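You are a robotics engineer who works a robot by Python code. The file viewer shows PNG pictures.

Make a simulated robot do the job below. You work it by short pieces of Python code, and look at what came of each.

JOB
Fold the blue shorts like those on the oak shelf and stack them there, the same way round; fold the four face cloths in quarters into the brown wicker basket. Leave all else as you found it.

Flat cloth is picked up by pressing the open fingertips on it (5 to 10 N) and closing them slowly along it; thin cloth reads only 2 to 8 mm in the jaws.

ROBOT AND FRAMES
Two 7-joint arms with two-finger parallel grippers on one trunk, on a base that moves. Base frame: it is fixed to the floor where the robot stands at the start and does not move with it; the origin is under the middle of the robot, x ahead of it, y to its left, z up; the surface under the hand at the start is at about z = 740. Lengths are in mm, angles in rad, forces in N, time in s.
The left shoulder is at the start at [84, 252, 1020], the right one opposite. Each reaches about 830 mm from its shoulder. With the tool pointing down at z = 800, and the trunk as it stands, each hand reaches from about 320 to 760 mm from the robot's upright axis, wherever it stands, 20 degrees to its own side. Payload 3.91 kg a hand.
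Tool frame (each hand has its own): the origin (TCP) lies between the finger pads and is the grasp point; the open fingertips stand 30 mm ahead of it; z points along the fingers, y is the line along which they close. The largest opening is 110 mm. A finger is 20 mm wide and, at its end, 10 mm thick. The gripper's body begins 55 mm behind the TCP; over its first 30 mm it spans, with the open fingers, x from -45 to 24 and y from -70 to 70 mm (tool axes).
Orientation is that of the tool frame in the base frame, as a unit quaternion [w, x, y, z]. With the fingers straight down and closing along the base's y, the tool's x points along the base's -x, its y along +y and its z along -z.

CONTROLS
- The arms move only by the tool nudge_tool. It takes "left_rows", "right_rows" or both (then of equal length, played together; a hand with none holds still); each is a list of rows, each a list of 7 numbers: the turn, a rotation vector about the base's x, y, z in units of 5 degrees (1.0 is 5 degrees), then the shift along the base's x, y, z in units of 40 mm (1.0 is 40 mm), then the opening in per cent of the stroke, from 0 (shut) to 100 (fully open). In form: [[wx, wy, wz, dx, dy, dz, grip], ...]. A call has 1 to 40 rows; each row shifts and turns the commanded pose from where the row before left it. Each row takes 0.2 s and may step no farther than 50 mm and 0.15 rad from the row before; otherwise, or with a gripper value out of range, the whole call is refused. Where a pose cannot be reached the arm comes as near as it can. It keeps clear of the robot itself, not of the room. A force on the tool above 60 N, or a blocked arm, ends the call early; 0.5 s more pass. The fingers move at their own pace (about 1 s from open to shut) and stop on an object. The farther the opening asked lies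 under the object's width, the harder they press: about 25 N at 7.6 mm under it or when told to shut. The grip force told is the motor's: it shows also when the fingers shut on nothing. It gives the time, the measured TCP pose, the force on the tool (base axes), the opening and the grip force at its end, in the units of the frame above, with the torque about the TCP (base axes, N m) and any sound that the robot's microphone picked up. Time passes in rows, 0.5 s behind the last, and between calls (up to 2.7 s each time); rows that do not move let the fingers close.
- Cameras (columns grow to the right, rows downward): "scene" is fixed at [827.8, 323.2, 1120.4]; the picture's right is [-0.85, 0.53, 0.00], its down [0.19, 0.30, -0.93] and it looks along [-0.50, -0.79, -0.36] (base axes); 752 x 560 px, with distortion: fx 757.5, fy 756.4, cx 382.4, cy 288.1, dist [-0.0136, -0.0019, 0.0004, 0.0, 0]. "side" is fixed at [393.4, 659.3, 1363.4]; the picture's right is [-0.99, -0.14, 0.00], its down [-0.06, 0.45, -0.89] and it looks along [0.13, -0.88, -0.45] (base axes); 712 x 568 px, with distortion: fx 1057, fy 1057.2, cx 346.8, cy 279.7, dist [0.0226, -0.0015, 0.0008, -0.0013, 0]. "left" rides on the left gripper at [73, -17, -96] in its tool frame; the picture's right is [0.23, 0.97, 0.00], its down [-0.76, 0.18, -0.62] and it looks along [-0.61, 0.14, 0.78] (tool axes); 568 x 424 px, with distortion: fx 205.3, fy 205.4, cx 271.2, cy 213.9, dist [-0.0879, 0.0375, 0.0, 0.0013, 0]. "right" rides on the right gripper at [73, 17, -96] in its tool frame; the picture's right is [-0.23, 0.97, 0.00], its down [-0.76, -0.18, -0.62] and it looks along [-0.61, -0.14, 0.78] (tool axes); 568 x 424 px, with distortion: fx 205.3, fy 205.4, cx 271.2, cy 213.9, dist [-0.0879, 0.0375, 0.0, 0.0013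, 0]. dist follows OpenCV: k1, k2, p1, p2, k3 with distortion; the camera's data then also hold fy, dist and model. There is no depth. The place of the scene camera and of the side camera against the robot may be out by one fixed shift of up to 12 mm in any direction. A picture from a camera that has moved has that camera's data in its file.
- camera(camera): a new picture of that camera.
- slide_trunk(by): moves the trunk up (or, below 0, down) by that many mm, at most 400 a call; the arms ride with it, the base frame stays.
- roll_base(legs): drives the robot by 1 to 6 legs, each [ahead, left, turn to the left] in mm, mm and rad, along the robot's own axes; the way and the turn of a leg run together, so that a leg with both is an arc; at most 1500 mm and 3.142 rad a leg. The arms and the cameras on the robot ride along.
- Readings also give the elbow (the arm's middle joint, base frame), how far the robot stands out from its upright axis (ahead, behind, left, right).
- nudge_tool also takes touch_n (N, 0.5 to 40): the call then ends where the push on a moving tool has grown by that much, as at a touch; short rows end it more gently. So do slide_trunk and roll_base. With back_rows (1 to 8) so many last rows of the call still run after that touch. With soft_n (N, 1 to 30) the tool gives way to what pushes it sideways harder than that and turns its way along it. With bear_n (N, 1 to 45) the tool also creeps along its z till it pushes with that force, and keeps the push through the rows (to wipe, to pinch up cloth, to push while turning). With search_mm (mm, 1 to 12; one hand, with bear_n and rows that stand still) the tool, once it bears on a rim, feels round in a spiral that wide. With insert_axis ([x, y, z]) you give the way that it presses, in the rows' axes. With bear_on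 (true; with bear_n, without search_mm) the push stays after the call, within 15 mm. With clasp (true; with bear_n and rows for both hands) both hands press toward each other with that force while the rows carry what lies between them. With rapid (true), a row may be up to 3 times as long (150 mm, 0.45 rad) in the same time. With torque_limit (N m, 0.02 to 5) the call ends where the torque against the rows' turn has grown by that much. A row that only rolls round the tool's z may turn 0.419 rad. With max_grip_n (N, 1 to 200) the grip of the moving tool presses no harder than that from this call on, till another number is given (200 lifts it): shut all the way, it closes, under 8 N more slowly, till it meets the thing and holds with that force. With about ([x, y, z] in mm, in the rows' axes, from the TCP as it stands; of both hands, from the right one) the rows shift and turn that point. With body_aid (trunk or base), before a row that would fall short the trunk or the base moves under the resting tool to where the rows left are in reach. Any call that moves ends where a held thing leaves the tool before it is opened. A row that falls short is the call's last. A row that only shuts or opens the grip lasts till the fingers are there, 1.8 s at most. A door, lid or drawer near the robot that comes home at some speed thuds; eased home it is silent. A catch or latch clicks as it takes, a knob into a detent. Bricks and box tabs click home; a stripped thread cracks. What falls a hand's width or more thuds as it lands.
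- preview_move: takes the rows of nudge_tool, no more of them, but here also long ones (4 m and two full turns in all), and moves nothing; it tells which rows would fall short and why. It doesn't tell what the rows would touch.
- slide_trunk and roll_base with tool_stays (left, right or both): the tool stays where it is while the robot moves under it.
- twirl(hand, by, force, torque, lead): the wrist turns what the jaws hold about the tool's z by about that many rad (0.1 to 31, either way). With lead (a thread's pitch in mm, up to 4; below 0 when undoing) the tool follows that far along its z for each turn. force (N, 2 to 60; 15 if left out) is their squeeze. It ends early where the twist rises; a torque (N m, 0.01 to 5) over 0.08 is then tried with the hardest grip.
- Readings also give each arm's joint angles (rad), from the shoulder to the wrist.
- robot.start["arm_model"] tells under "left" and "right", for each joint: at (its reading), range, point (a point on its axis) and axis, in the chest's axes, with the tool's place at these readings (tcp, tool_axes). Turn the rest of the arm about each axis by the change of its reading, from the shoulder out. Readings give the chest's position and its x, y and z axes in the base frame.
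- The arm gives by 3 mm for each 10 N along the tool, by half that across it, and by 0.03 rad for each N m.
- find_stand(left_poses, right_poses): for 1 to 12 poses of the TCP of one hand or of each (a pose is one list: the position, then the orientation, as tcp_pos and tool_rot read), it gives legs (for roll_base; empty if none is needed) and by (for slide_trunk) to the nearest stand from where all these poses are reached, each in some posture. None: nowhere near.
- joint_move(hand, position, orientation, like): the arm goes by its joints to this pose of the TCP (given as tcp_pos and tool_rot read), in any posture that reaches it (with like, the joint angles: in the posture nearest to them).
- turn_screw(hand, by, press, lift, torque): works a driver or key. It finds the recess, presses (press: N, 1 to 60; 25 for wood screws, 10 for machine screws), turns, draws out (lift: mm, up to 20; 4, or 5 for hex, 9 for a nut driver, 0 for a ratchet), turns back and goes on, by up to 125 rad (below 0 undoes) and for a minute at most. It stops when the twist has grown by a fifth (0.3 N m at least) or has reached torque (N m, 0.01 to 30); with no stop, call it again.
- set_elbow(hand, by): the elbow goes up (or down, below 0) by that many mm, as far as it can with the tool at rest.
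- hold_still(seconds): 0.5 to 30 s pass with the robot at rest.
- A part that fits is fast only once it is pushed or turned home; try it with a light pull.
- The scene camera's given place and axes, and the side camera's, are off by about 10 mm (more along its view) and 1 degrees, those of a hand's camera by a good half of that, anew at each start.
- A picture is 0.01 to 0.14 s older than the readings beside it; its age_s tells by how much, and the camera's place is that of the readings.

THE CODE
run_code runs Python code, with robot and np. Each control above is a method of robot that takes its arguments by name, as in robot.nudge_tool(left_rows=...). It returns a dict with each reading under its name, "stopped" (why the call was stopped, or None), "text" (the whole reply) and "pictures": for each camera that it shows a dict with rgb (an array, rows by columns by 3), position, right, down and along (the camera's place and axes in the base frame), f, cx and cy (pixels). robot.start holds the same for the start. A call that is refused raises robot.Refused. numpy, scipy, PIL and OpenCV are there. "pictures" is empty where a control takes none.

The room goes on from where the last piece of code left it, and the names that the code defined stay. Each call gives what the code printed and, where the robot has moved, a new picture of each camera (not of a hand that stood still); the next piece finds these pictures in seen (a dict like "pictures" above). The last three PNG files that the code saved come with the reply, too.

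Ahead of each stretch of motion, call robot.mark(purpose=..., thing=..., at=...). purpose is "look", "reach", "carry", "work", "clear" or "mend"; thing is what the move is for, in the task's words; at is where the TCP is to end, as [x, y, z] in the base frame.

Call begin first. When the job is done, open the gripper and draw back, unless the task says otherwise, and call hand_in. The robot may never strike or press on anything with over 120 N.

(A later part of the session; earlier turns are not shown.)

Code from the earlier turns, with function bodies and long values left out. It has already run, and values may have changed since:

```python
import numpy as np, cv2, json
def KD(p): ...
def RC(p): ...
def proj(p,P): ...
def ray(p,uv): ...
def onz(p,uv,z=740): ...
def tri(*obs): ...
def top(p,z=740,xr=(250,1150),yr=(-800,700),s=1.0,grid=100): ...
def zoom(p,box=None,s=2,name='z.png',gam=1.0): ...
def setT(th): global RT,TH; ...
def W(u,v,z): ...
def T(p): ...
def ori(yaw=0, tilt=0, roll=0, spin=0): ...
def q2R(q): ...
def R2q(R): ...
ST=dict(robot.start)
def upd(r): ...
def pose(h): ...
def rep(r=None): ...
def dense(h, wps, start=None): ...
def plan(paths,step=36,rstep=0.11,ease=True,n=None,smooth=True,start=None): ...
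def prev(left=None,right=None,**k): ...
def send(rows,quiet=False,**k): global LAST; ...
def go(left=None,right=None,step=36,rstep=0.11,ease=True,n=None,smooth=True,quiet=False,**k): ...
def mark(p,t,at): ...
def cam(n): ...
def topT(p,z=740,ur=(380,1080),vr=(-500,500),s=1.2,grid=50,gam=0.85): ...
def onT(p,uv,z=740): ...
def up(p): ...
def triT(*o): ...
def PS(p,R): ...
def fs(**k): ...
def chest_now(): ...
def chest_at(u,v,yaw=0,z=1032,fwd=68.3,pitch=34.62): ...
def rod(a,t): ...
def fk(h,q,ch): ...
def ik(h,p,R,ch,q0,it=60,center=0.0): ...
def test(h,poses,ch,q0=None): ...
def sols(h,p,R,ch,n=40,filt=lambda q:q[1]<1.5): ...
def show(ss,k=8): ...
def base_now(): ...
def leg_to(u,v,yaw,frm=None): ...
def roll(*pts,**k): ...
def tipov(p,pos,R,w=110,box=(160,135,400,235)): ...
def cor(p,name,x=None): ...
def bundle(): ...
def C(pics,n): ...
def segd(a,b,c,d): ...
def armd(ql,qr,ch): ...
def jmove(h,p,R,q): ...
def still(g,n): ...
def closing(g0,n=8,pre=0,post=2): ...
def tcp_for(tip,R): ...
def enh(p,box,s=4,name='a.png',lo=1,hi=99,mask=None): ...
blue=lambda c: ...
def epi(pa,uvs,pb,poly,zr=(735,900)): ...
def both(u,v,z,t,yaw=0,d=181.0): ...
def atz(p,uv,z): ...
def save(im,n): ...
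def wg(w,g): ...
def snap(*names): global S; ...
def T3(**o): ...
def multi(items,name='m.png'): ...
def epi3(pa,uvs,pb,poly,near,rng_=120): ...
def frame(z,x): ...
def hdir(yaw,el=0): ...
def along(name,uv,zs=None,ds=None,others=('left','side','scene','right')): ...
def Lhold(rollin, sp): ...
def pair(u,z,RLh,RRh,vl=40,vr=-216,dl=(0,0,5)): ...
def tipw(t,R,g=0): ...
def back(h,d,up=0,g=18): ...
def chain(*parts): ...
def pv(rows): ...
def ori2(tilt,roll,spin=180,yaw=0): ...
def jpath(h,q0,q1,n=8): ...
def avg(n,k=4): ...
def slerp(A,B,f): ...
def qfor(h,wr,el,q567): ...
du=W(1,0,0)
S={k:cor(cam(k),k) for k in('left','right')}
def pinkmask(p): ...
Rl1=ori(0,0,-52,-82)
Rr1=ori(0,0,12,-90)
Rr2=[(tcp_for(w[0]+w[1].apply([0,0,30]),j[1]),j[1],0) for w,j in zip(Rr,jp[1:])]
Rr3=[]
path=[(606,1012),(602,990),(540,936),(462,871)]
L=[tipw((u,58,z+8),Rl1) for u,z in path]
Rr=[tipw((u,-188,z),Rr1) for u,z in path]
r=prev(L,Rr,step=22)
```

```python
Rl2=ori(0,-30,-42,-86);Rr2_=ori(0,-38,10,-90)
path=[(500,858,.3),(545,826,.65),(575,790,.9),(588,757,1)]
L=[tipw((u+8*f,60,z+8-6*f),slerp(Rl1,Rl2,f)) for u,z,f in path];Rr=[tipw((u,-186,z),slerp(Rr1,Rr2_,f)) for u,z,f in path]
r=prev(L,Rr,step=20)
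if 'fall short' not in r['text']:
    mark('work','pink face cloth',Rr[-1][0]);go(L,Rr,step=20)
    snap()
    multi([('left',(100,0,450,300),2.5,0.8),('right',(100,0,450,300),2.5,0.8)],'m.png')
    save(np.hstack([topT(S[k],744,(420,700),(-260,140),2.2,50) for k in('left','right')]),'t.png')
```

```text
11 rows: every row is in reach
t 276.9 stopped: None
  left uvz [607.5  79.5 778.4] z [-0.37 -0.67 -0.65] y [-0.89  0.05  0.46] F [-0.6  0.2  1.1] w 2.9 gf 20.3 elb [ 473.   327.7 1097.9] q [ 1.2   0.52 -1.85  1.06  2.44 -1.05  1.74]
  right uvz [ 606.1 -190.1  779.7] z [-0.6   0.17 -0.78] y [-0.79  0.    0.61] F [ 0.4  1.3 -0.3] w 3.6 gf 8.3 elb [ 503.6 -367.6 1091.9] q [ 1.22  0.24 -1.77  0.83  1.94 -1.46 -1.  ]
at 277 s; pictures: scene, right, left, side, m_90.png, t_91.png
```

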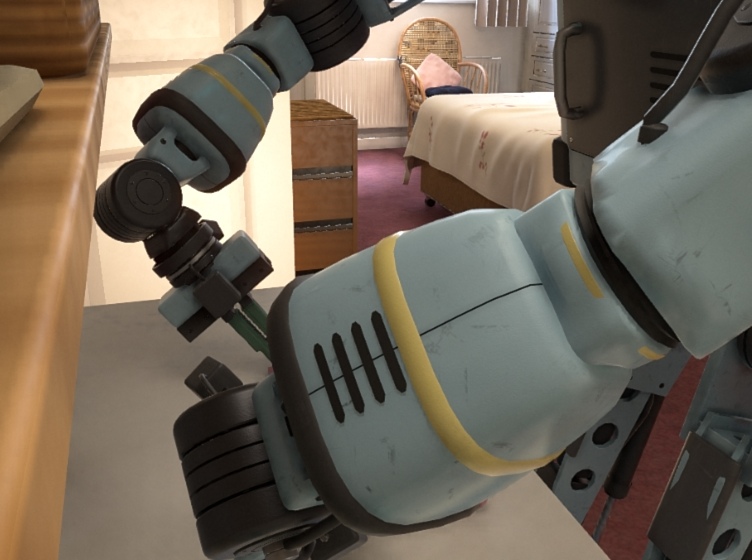

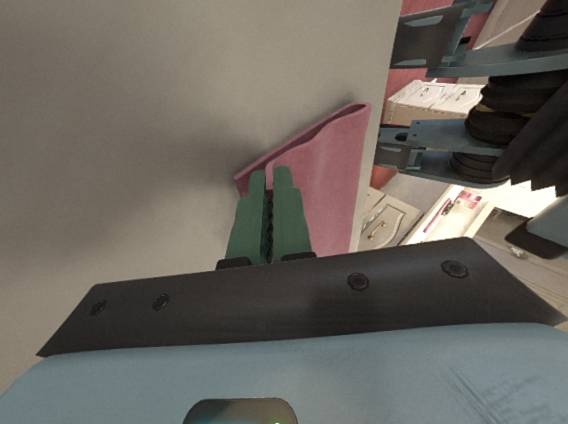

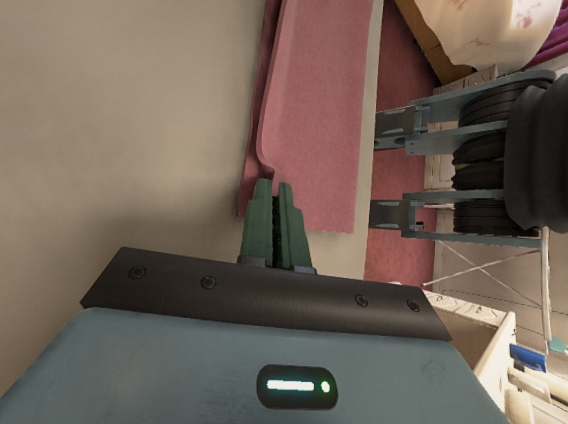

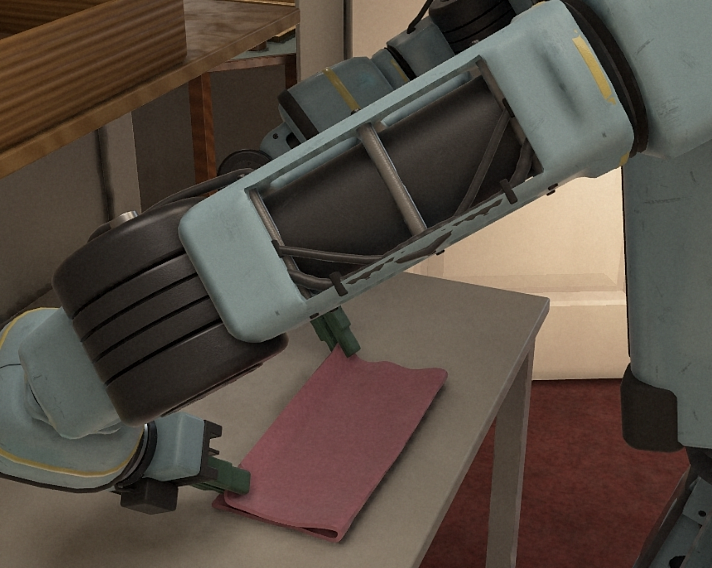

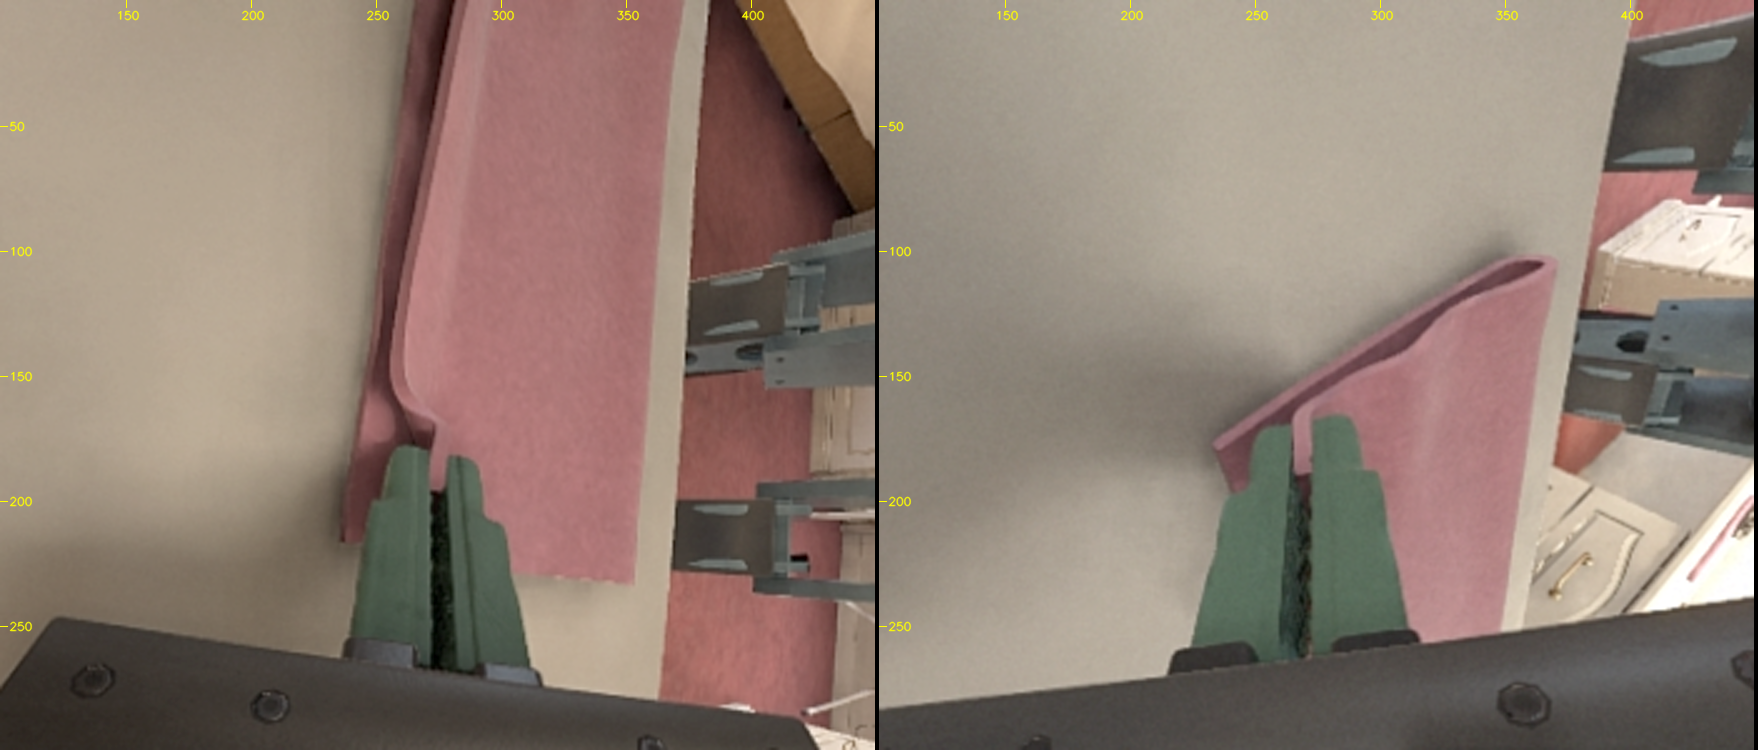

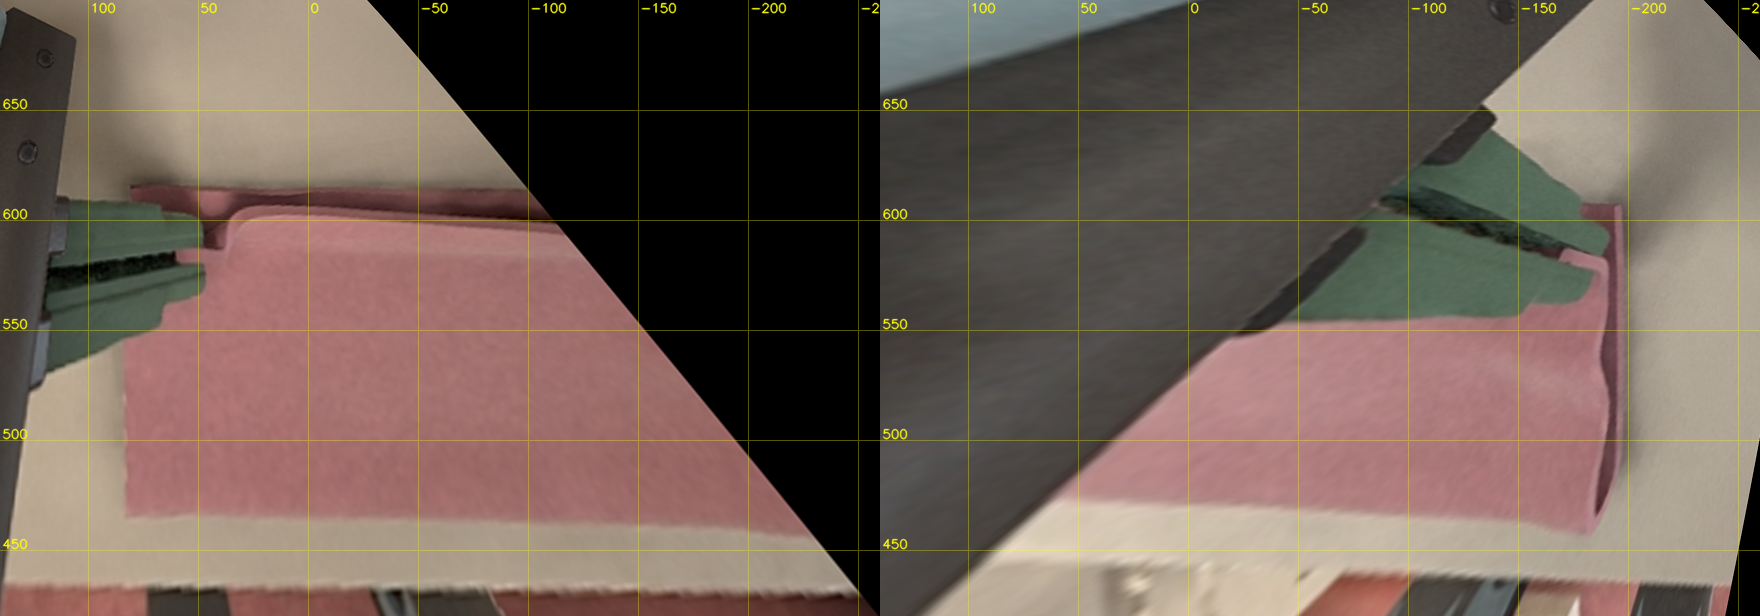

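```python
pl,Rl=pose('left');pr_,Rr_=pose('right')
Rpark=ori(0,0,35,-90)
parts=[([(pl+[0,0,1],Rl,14)],[(pr_+[0,0,1],Rr_,14)],dict(n=2,ease=False)),
       ([back('left',40,2,18)],[back('right',40,2,18)],dict(n=3,ease=False)),
       ([tipw((600,90,860),ori(0,-15,-30,-60),40)],[tipw((590,-270,870),slerp(Rr_,Rpark,0.6),40),(W(561,-370,950),Rpark,60)],dict(step=40,rstep=0.14))]
rows=chain(*parts)
mark('clear','pink face cloth',parts[-1][0][-1][0])
if pv(rows): send(rows)
snap()
save(np.hstack([topT(S[k],745,(420,700),(-260,140),2.2,50) for k in('left','scene')]),'t.png')
Rp=ori(0,30,0,180)
q1=test('left',[tipw((555,-57,850),Rp)[:2]],chest_now(),q0=[1.5,0.6,-1.7,2.0,1.2,-0.8,-1.9]);jp=jpath('left',np.array(ST['left_joint angles']),q1,6)
```

```text
13 rows: every row is in reach
t 285.2 stopped: None
  left uvz [606.5 105.7 884.9] z [-0.23 -0.5  -0.84] y [-0.9   0.43 -0.01] F [-0.4  0.7  0.4] w 44.8 gf 0.0 elb [ 464.3  398.8 1192. ] q [ 1.51  0.77 -1.92  1.63  2.04 -0.9   1.68]
  right uvz [ 560.8 -370.6  949.9] z [-0.    0.57 -0.82] y [-1.  0.  0.] F [-0.3 -0.2 -0.2] w 66.2 gf 0.1 elb [ 316.3 -634.3 1211. ] q [ 1.3   1.33 -1.56  1.95  1.91 -0.94 -1.19]
left [540. -57. 876.] err 0.0 0.0 q [ 1.32  0.23 -1.91  2.    0.53 -1.56 -1.19] elbow [ 515.  234. 1116.] wrist [ 445.  -57. 1041.]
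[606.5 105.4 885. ] [599.7  90.4 859.9] elb [ 465.  399. 1192.]
[573.1  88.  861.4] [564.4  79.  834.2] elb [ 480.  374. 1179.]
[552.8  73.2 844.7] [545.4  69.9 815.9] elb [ 493.  348. 1167.]
[544.3  54.1 836.2] [540.8  55.1 806.5] elb [ 503.  321. 1154.]
[543.2  26.1 837.6] [545.4  29.1 807.8] elb [ 510.  293. 1141.]
[543.6 -11.8 850.4] [552.4  -9.2 821.8] elb [ 514.  264. 1128.]
[540. -57. 876.] [555. -57. 850.] elb [ 515.  234. 1116.]
at 285 s; pictures: scene, right, left, side, t_92.png
```

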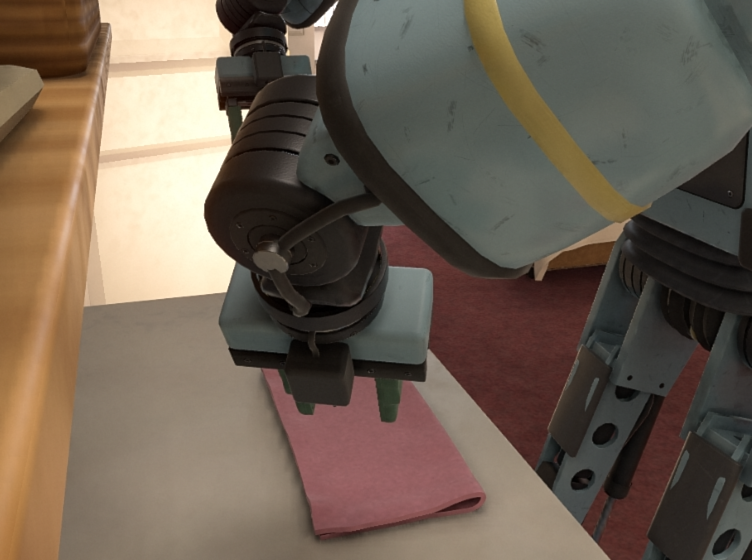

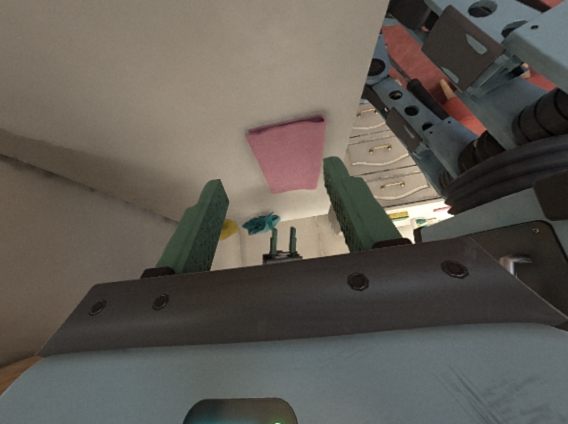

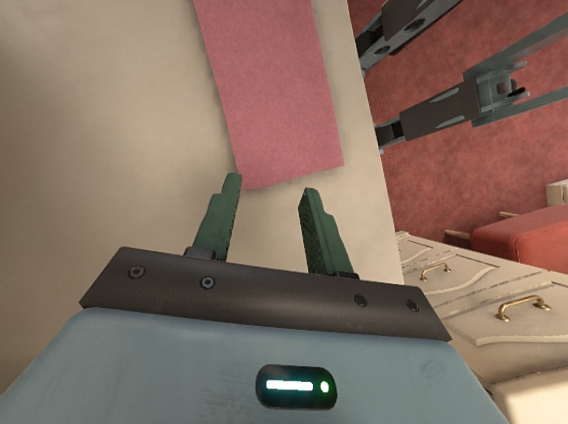

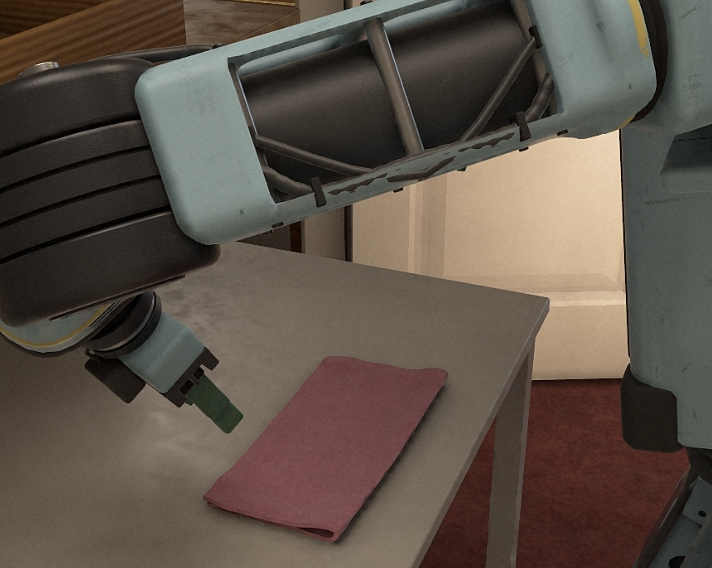

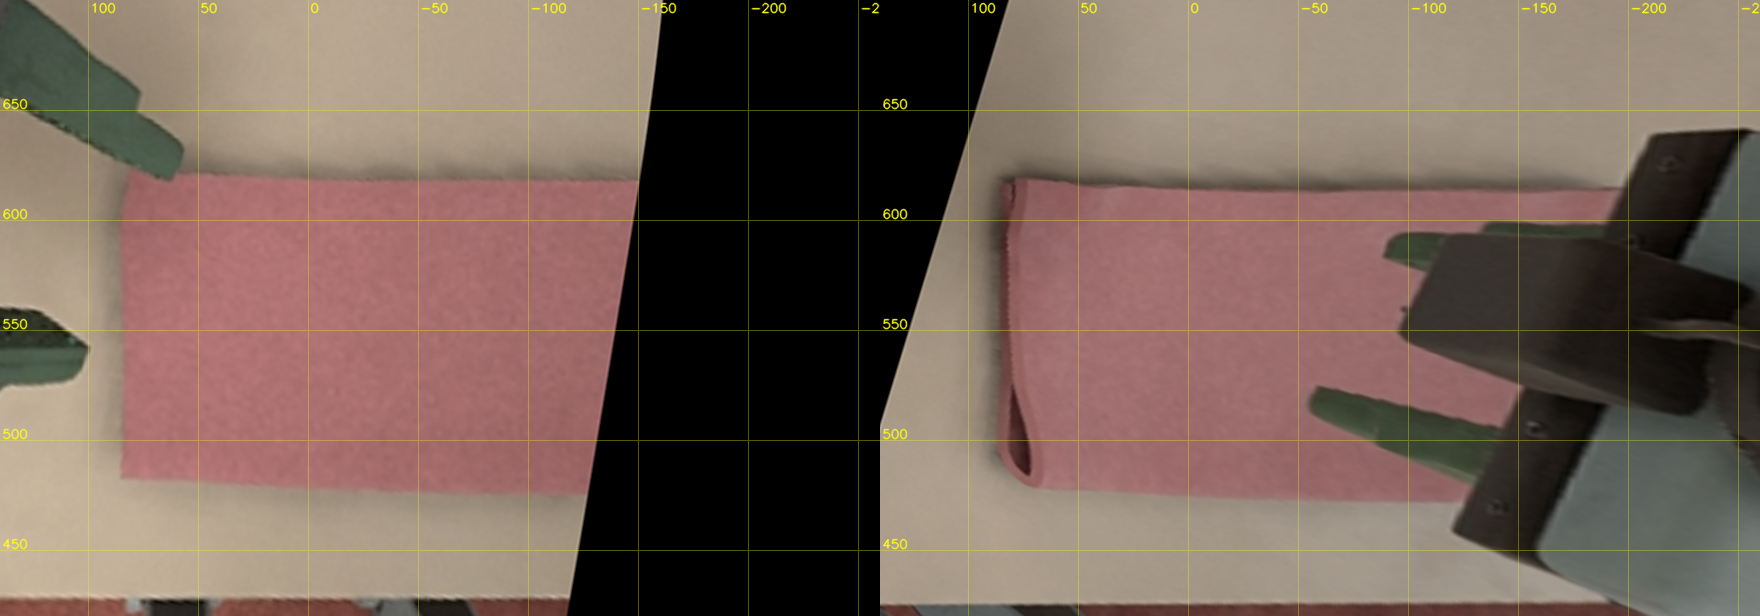

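```python
w=tipw((556,-56,830),Rp)
q1=test('left',[w[:2]],chest_now(),q0=q1)
mark('reach','pink face cloth',w[0]);jmove('left',w[0],w[1],q1)
snap('left','side')
save(topT(S['left'],746,(420,700),(-260,140),3,50),'t.png')
```

```text
left [541. -56. 856.] err 0.0 0.0 q [ 1.29  0.22 -1.94  1.95  0.5  -1.52 -1.19] elbow [ 511.  233. 1107.] wrist [ 446.  -56. 1021.]
t 289.6 stopped: None
  left uvz [540.4 -55.9 855.4] z [ 0.5  -0.   -0.87] y [-0. -1.  0.] F [ 0.2 -0.7 -0.6] w 44.8 gf 0.2 elb [ 508.8  234.7 1105. ] q [ 1.28  0.23 -1.93  1.96  0.48 -1.52 -1.2 ]
  right uvz [ 560.9 -370.5  949.3] z [-0.01  0.57 -0.82] y [-1.   -0.    0.01] F [-0.5  0.2  0.1] w 66.2 gf 0.0 elb [ 316.3 -634.3 1211. ] q [ 1.3   1.33 -1.56  1.95  1.92 -0.94 -1.19]
at 290 s; pictures: scene, left, side, t_93.png
```

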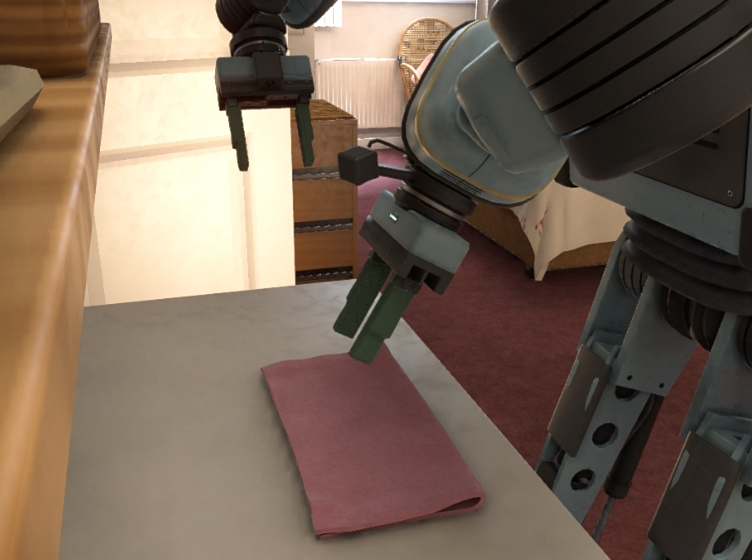

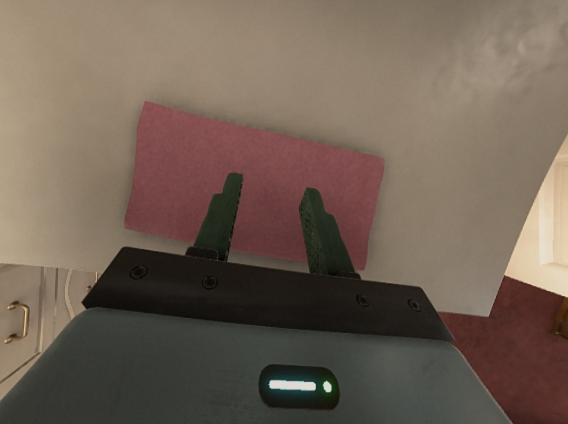

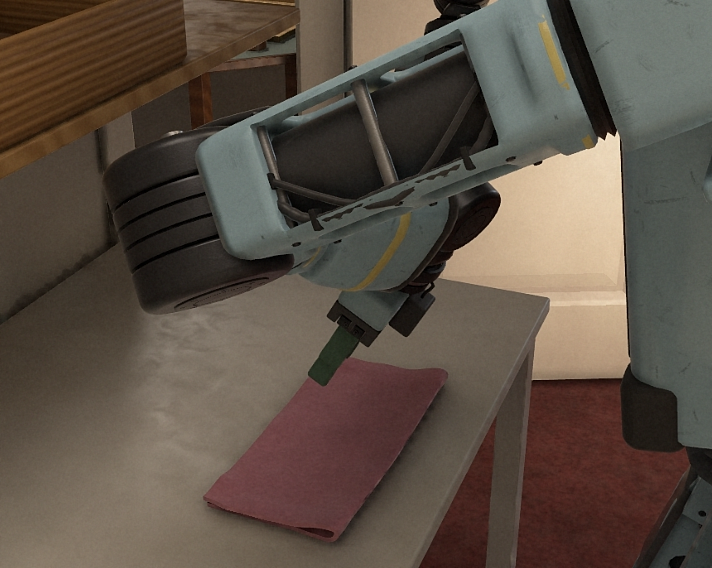

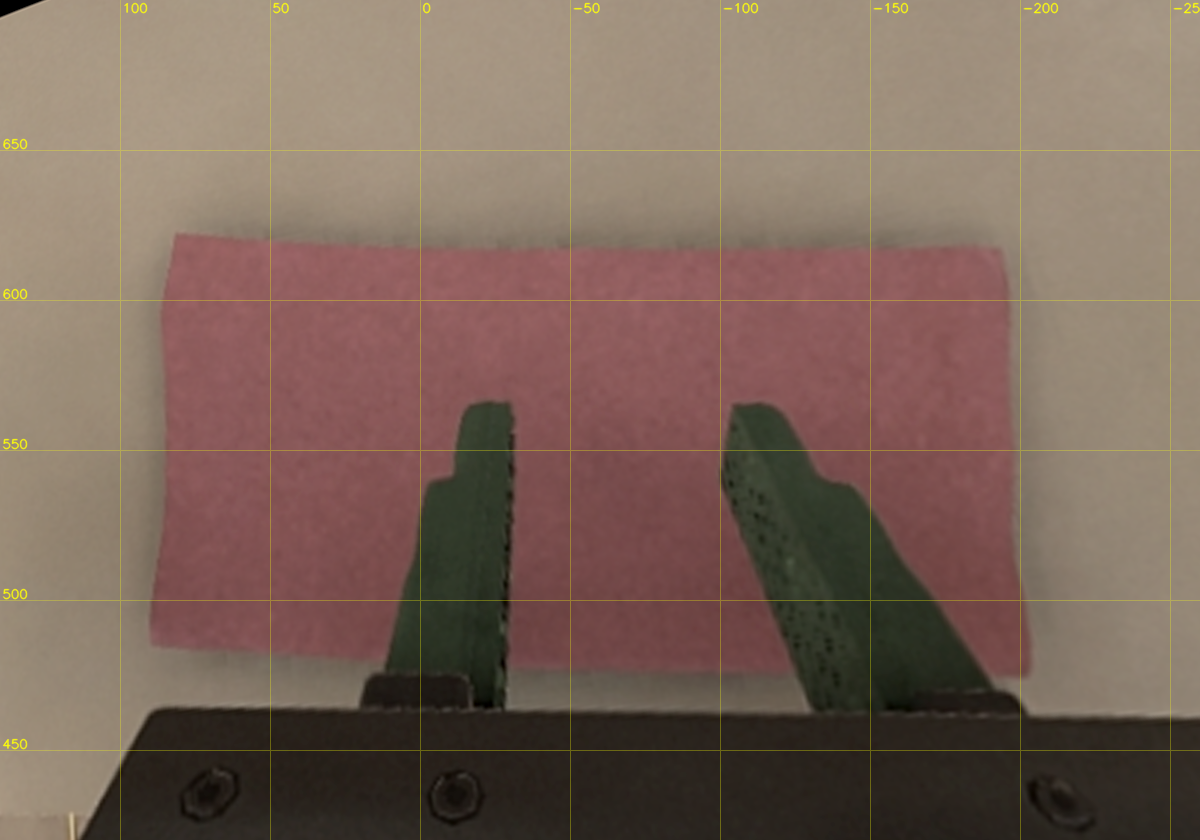

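```python
Rp=ori(-1.3,30,0,180)
L=[tipw((556,-56,758),Rp,64)]
mark('reach','pink face cloth',L[-1][0])
go(L,step=24,quiet=True)
send({'left_rows':still(64,3)+closing(64,9)},bear_n=7)
snap('left','side','scene')
multi([('left',(120,80,420,300),2.5,0.8),('scene',(230,300,520,560),2.2,0.8),('side',(180,320,470,560),2.2,0.7)],'m.png')
```

```text
t 295.3 stopped: None
  left uvz [546.5 -56.7 778.7] z [ 0.51 -0.02 -0.86] y [-0.02 -1.    0.  ] F [ 0.2 -1.5  6.9] w 9.1 gf 24.4 elb [ 490.7  225.  1071. ] q [ 1.17  0.2  -2.01  1.74  0.36 -1.35 -1.21]
  right uvz [ 560.9 -370.6  949.9] z [-0.    0.57 -0.82] y [-1.  0.  0.] F [-0.1 -0.  -0.1] w 66.2 gf 0.1 elb [ 316.3 -634.3 1211. ] q [ 1.3   1.33 -1.56  1.95  1.92 -0.94 -1.19]
at 295 s; pictures: scene, left, side, m_94.png
```

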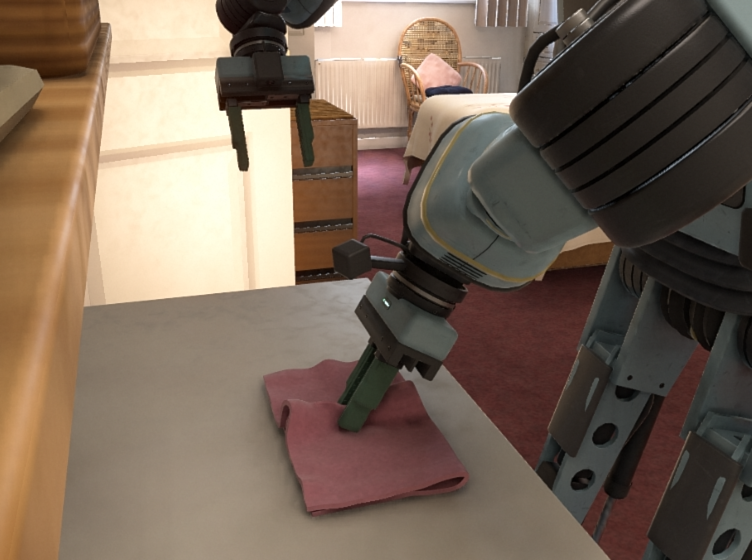

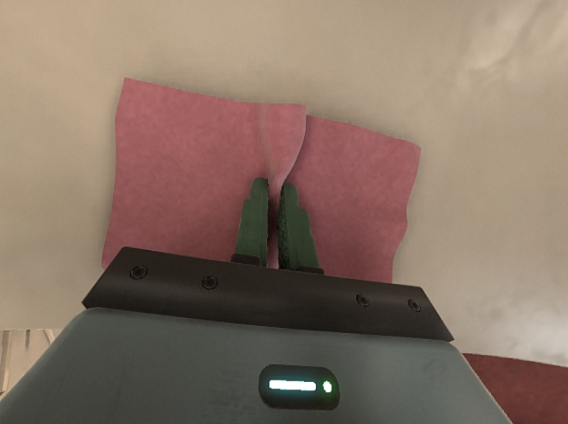

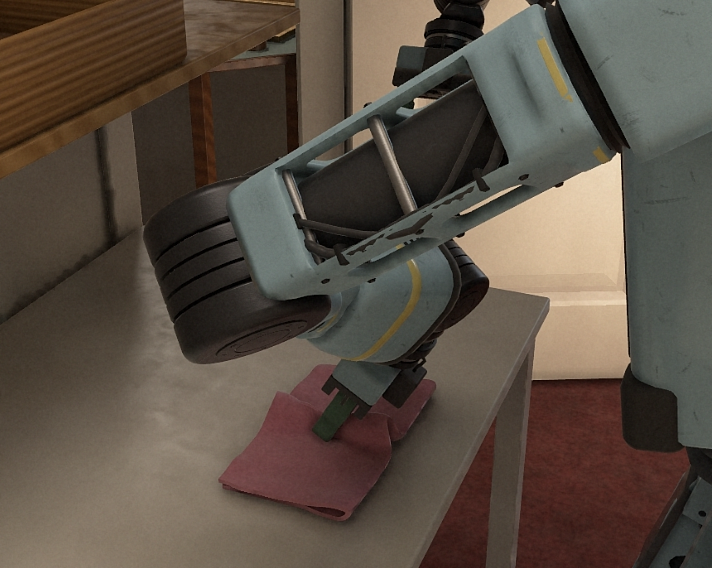

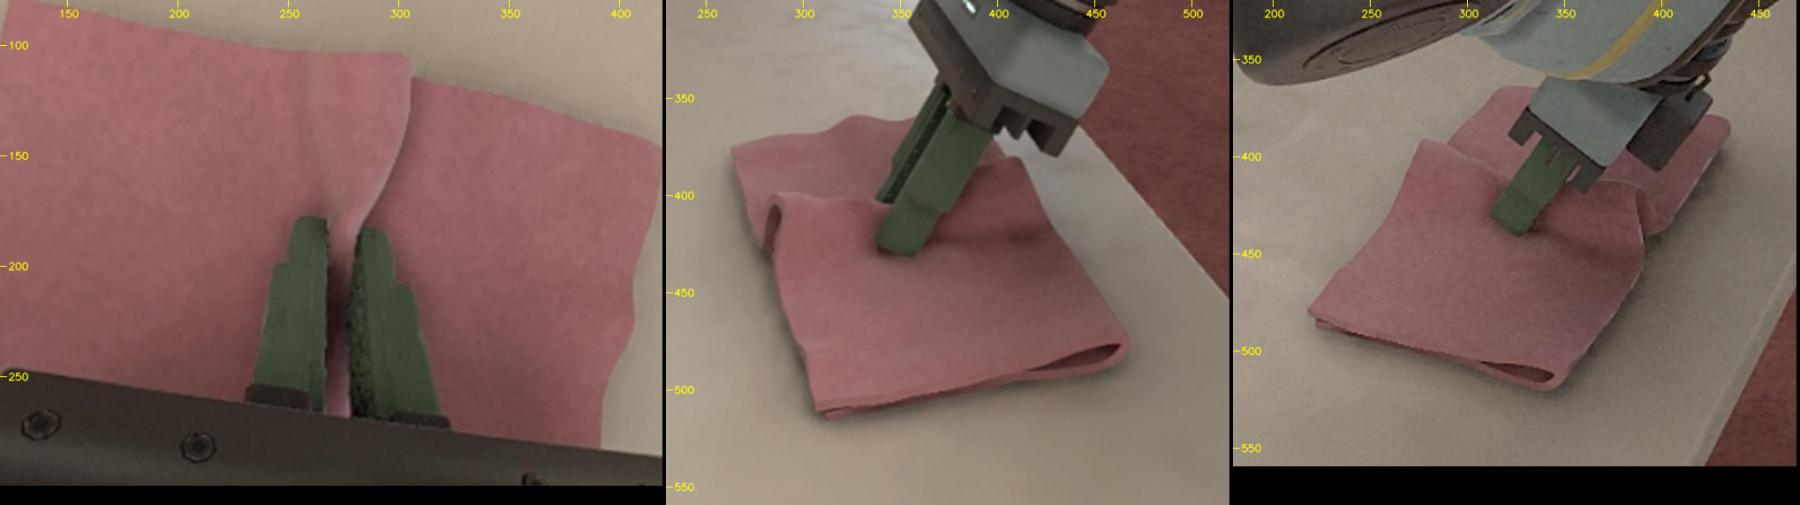

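```python
L=[tipw((562,-57,830),Rp),tipw((566,-65,900),ori2(30,-3)),tipw((590,-110,1030),ori2(30,-10))]
mark('carry','pink face cloth',L[-1][0])
r=prev(L,step=26)
if 'fall short' not in r['text']:
    go(L,step=26)
    snap()
    multi([('left',(150,50,400,300),2.5,0.8),('scene',(200,40,440,320),2.4,0.8),('side',(200,90,440,340),2.6,0.7)],'m.png')
```

```text
13 rows: every row is in reach
t 298.3 stopped: None
  left uvz [ 574.6 -104.8 1052.3] z [ 0.49 -0.14 -0.86] y [ 0.   -0.99  0.17] F [ 0.1 -0.9 -0.6] w 8.8 gf 24.9 elb [ 541.4  225.  1195. ] q [ 1.53  0.21 -1.54  2.08  0.87 -1.65 -1.28]
  right uvz [ 561.2 -370.7  950.3] z [-0.    0.57 -0.82] y [-1.  0.  0.] F [-0.4  0.2  0. ] w 66.2 gf 0.0 elb [ 316.3 -634.3 1211. ] q [ 1.3   1.33 -1.56  1.95  1.92 -0.94 -1.19]
at 299 s; pictures: scene, left, side, m_95.png
```

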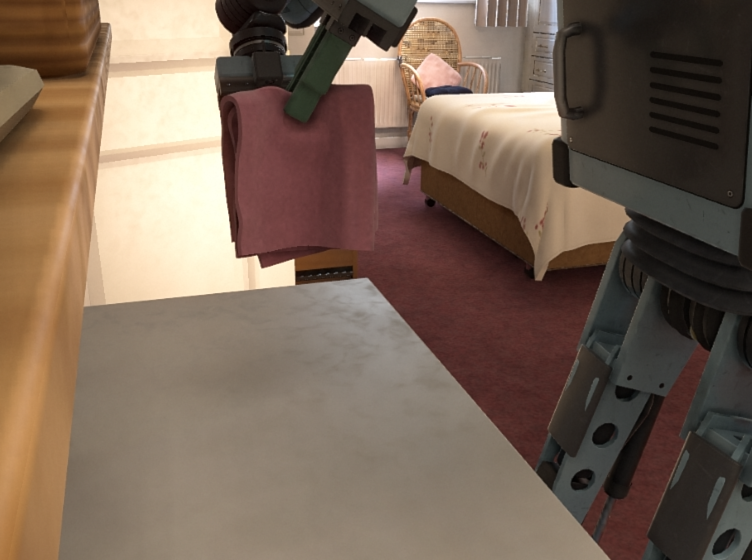

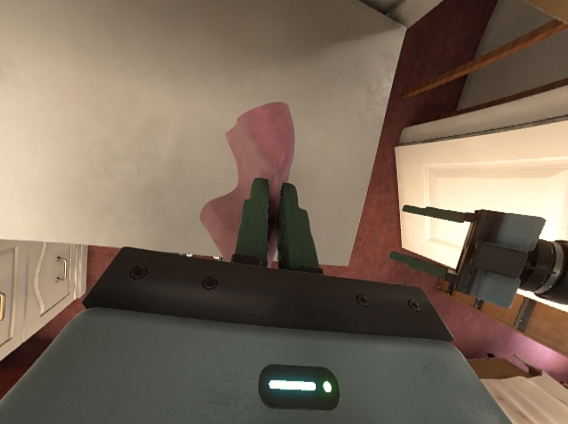

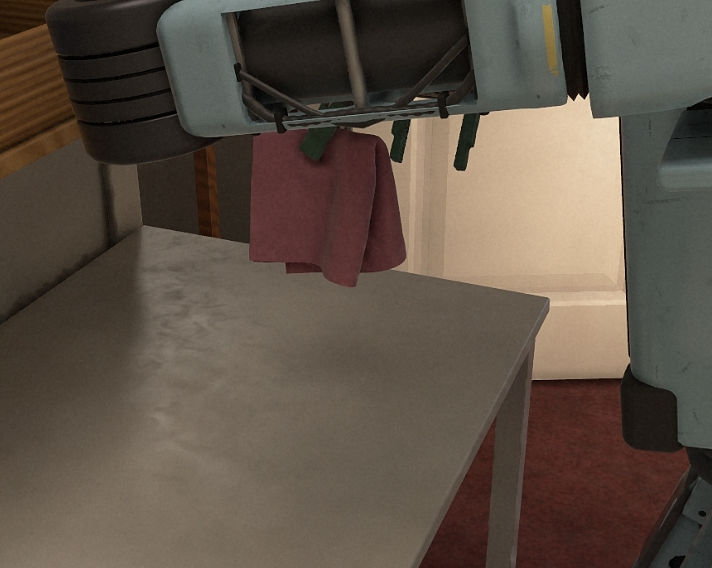

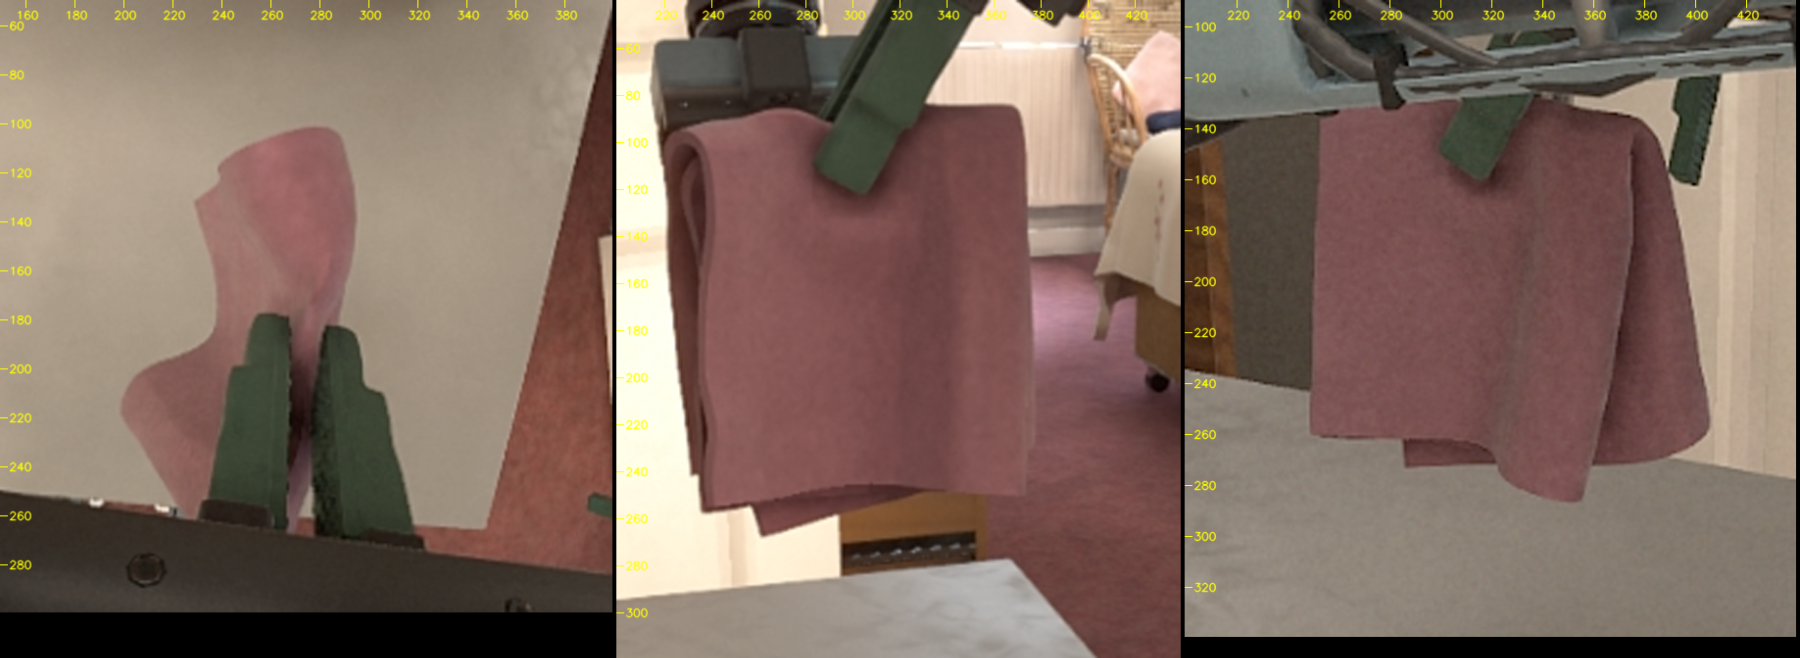

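```python
snap()
multi([('left',(170,80,330,280),3.2,0.8),('scene',(200,60,400,290),2.8,0.8),('side',(230,110,430,310),3,0.7)],'m.png')
zoom(S['right'],None,2,'z.png')
print('L far');T3(scene=(237,257),side=(250,260),left=(230,131))
print('R far');T3(scene=(261,267),side=(287,272))
print('L bulge');T3(side=(356,286),left=(199,215))
print('top far');T3(scene=(230,97),left=(278,102))
print('top near');T3(scene=(368,86),side=(376,137))
along('side',(405,257),ds=range(880,1010,20),others=('scene','left'))
```

```text
L far
[646.8 -77.3 912.2] [0.9, 0.4, 0.6]
R far
[ 622.2 -106.8  890.5] [0.0, 0.0]
L bulge
[536.5 -59.8 913.2] [6.5, 6.5]
top far
[ 643.3  -96.4 1039.6] [1.5, 1.5]
top near
[ 527.1 -100.4 1045.2] [0.9, 0.9]
880 [467.2 -13.5 977.8] {'scene': array([472., 184.]), 'left': array([137., 301.])} from grips [159, 370]
900 [473.  -30.6 969.1] {'scene': array([456., 190.]), 'left': array([159., 291.])} from grips [151, 352]
920 [478.9 -47.6 960.3] {'scene': array([441., 196.]), 'left': array([180., 282.])} from grips [145, 334]
940 [484.7 -64.6 951.6] {'scene': array([427., 201.]), 'left': array([198., 274.])} from grips [141, 316]
960 [490.6 -81.6 942.8] {'scene': array([413., 206.]), 'left': array([214., 267.])} from grips [140, 298]
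980 [496.4 -98.6 934.1] {'scene': array([400., 211.]), 'left': array([229., 260.])} from grips [142, 280]
1000 [ 502.3 -115.6  925.4] {'scene': array([388., 216.]), 'left': array([242., 254.])} from grips [146, 263]
at 299 s; pictures: m_96.png, z_97.png
```

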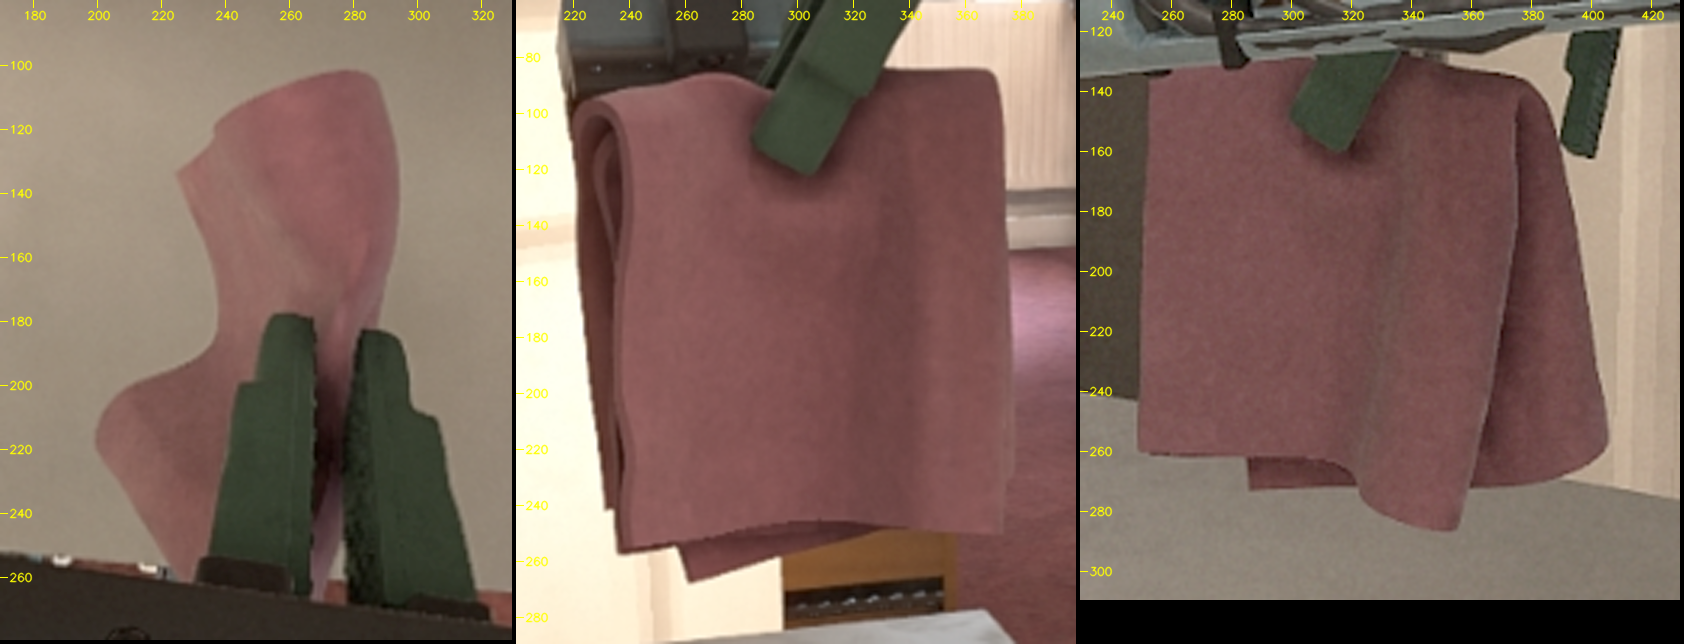

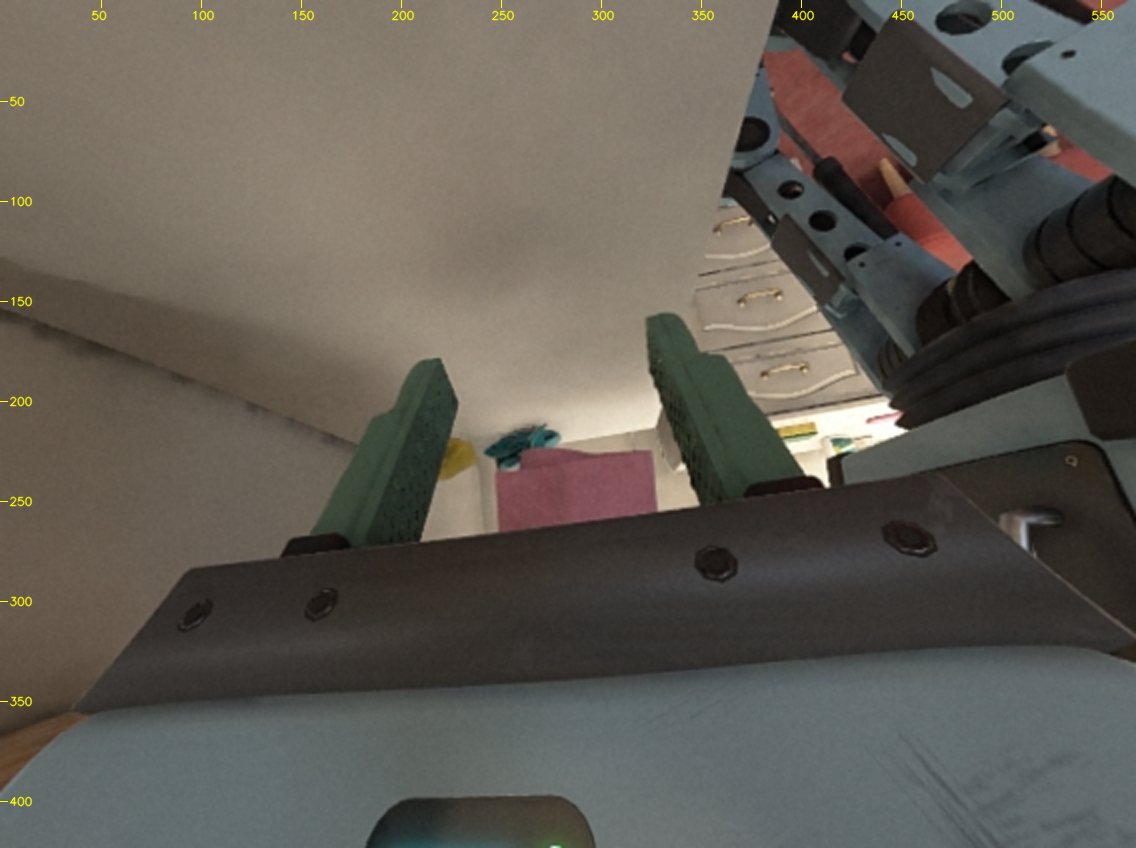

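```python
L=[tipw((605,-160,1140),ori2(30,-25)),tipw((645,-200,1236),ori2(32,-38)),tipw((750,-208,1244),ori2(32,-42)),tipw((866,-198,1222),ori2(30,-42))]
L2=[tipw((868,-150,1205),ori2(28,-42)),tipw((868,-105,1186),ori2(27,-40)),tipw((868,-60,1160),ori2(26,-35)),tipw((868,-20,1137),ori2(25,-28)),tipw((868,10,1124),ori2(25,-22))]
test('left',[w[:2] for w in L+L2],chest_now())
rows=chain((L,None,dict(step=30)),(L2,None,dict(step=16)))
if pv(rows):
    mark('carry','pink face cloth',L[-1][0]);go(L,step=30)
    snap('left');zoom(S['left'],None,2,'z.png',0.8)
```

```text
left [ 590.  -149.  1163.5] err 0.0 0.0 q [ 1.62  0.17 -1.3   2.03  0.97 -1.58 -1.26] elbow [ 547.  213. 1229.] wrist [ 495.  -80. 1313.]
left [ 629.1 -184.3 1256. ] err 0.0 0.0 q [ 1.68  0.11 -1.14  1.85  0.99 -1.46 -1.3 ] elbow [ 549.  195. 1256.] wrist [ 528.  -85. 1383.]
left [ 734.1 -191.  1262.9] err 0.0 0.0 q [ 1.67  0.07 -1.11  1.48  1.03 -1.24 -1.58] elbow [ 549.  184. 1252.] wrist [ 633.  -83. 1383.]
left [ 851.  -180.6 1241.3] err 0.1 0.0 q [ 1.71 -0.09 -1.07  0.85  1.21 -1.06 -2.08] elbow [ 544.  132. 1265.] wrist [ 756.  -70. 1364.]
left [ 853.9 -132.3 1224.7] err 0.0 0.0 q [ 1.65  0.04 -1.04  0.97  1.25 -1.1  -2.12] elbow [ 549.  175. 1246.] wrist [ 765.  -20. 1349.]
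left [ 854.4  -87.8 1206.5] err 0.0 0.0 q [ 1.61  0.15 -1.04  1.06  1.28 -1.13 -2.16] elbow [ 547.  210. 1232.] wrist [ 768.   21. 1336.]
left [ 854.8  -44.5 1182.1] err 0.0 0.0 q [ 1.58  0.23 -1.06  1.11  1.29 -1.19 -2.22] elbow [ 544.  237. 1224.] wrist [ 772.   53. 1322.]
left [ 855.3   -7.2 1161. ] err 0.0 0.0 q [ 1.58  0.28 -1.1   1.12  1.28 -1.25 -2.28] elbow [ 541.  254. 1224.] wrist [ 775.   74. 1313.]
left [ 855.3   20.2 1149.2] err 0.0 0.0 q [ 1.59  0.32 -1.14  1.14  1.25 -1.3  -2.31] elbow [ 538.  265. 1227.] wrist [ 775.   85. 1309.]
32 rows: every row is in reach
t 303.2 stopped: None
  left uvz [ 851.5 -179.8 1240.5] z [ 0.5  -0.58 -0.64] y [-0.   -0.74  0.67] F [-0.4 -1.3 -0.4] w 8.6 gf 25.1 elb [ 544.7  131.5 1263. ] q [ 1.7  -0.09 -1.05  0.85  1.2  -1.06 -2.08]
  right uvz [ 561.3 -370.8  950.3] z [-0.    0.57 -0.82] y [-1.  0.  0.] F [-0.   0.1 -0.3] w 66.2 gf 0.3 elb [ 316.3 -634.3 1211. ] q [ 1.3   1.33 -1.56  1.95  1.92 -0.94 -1.19]
at 304 s; pictures: scene, left, side, z_98.png
```

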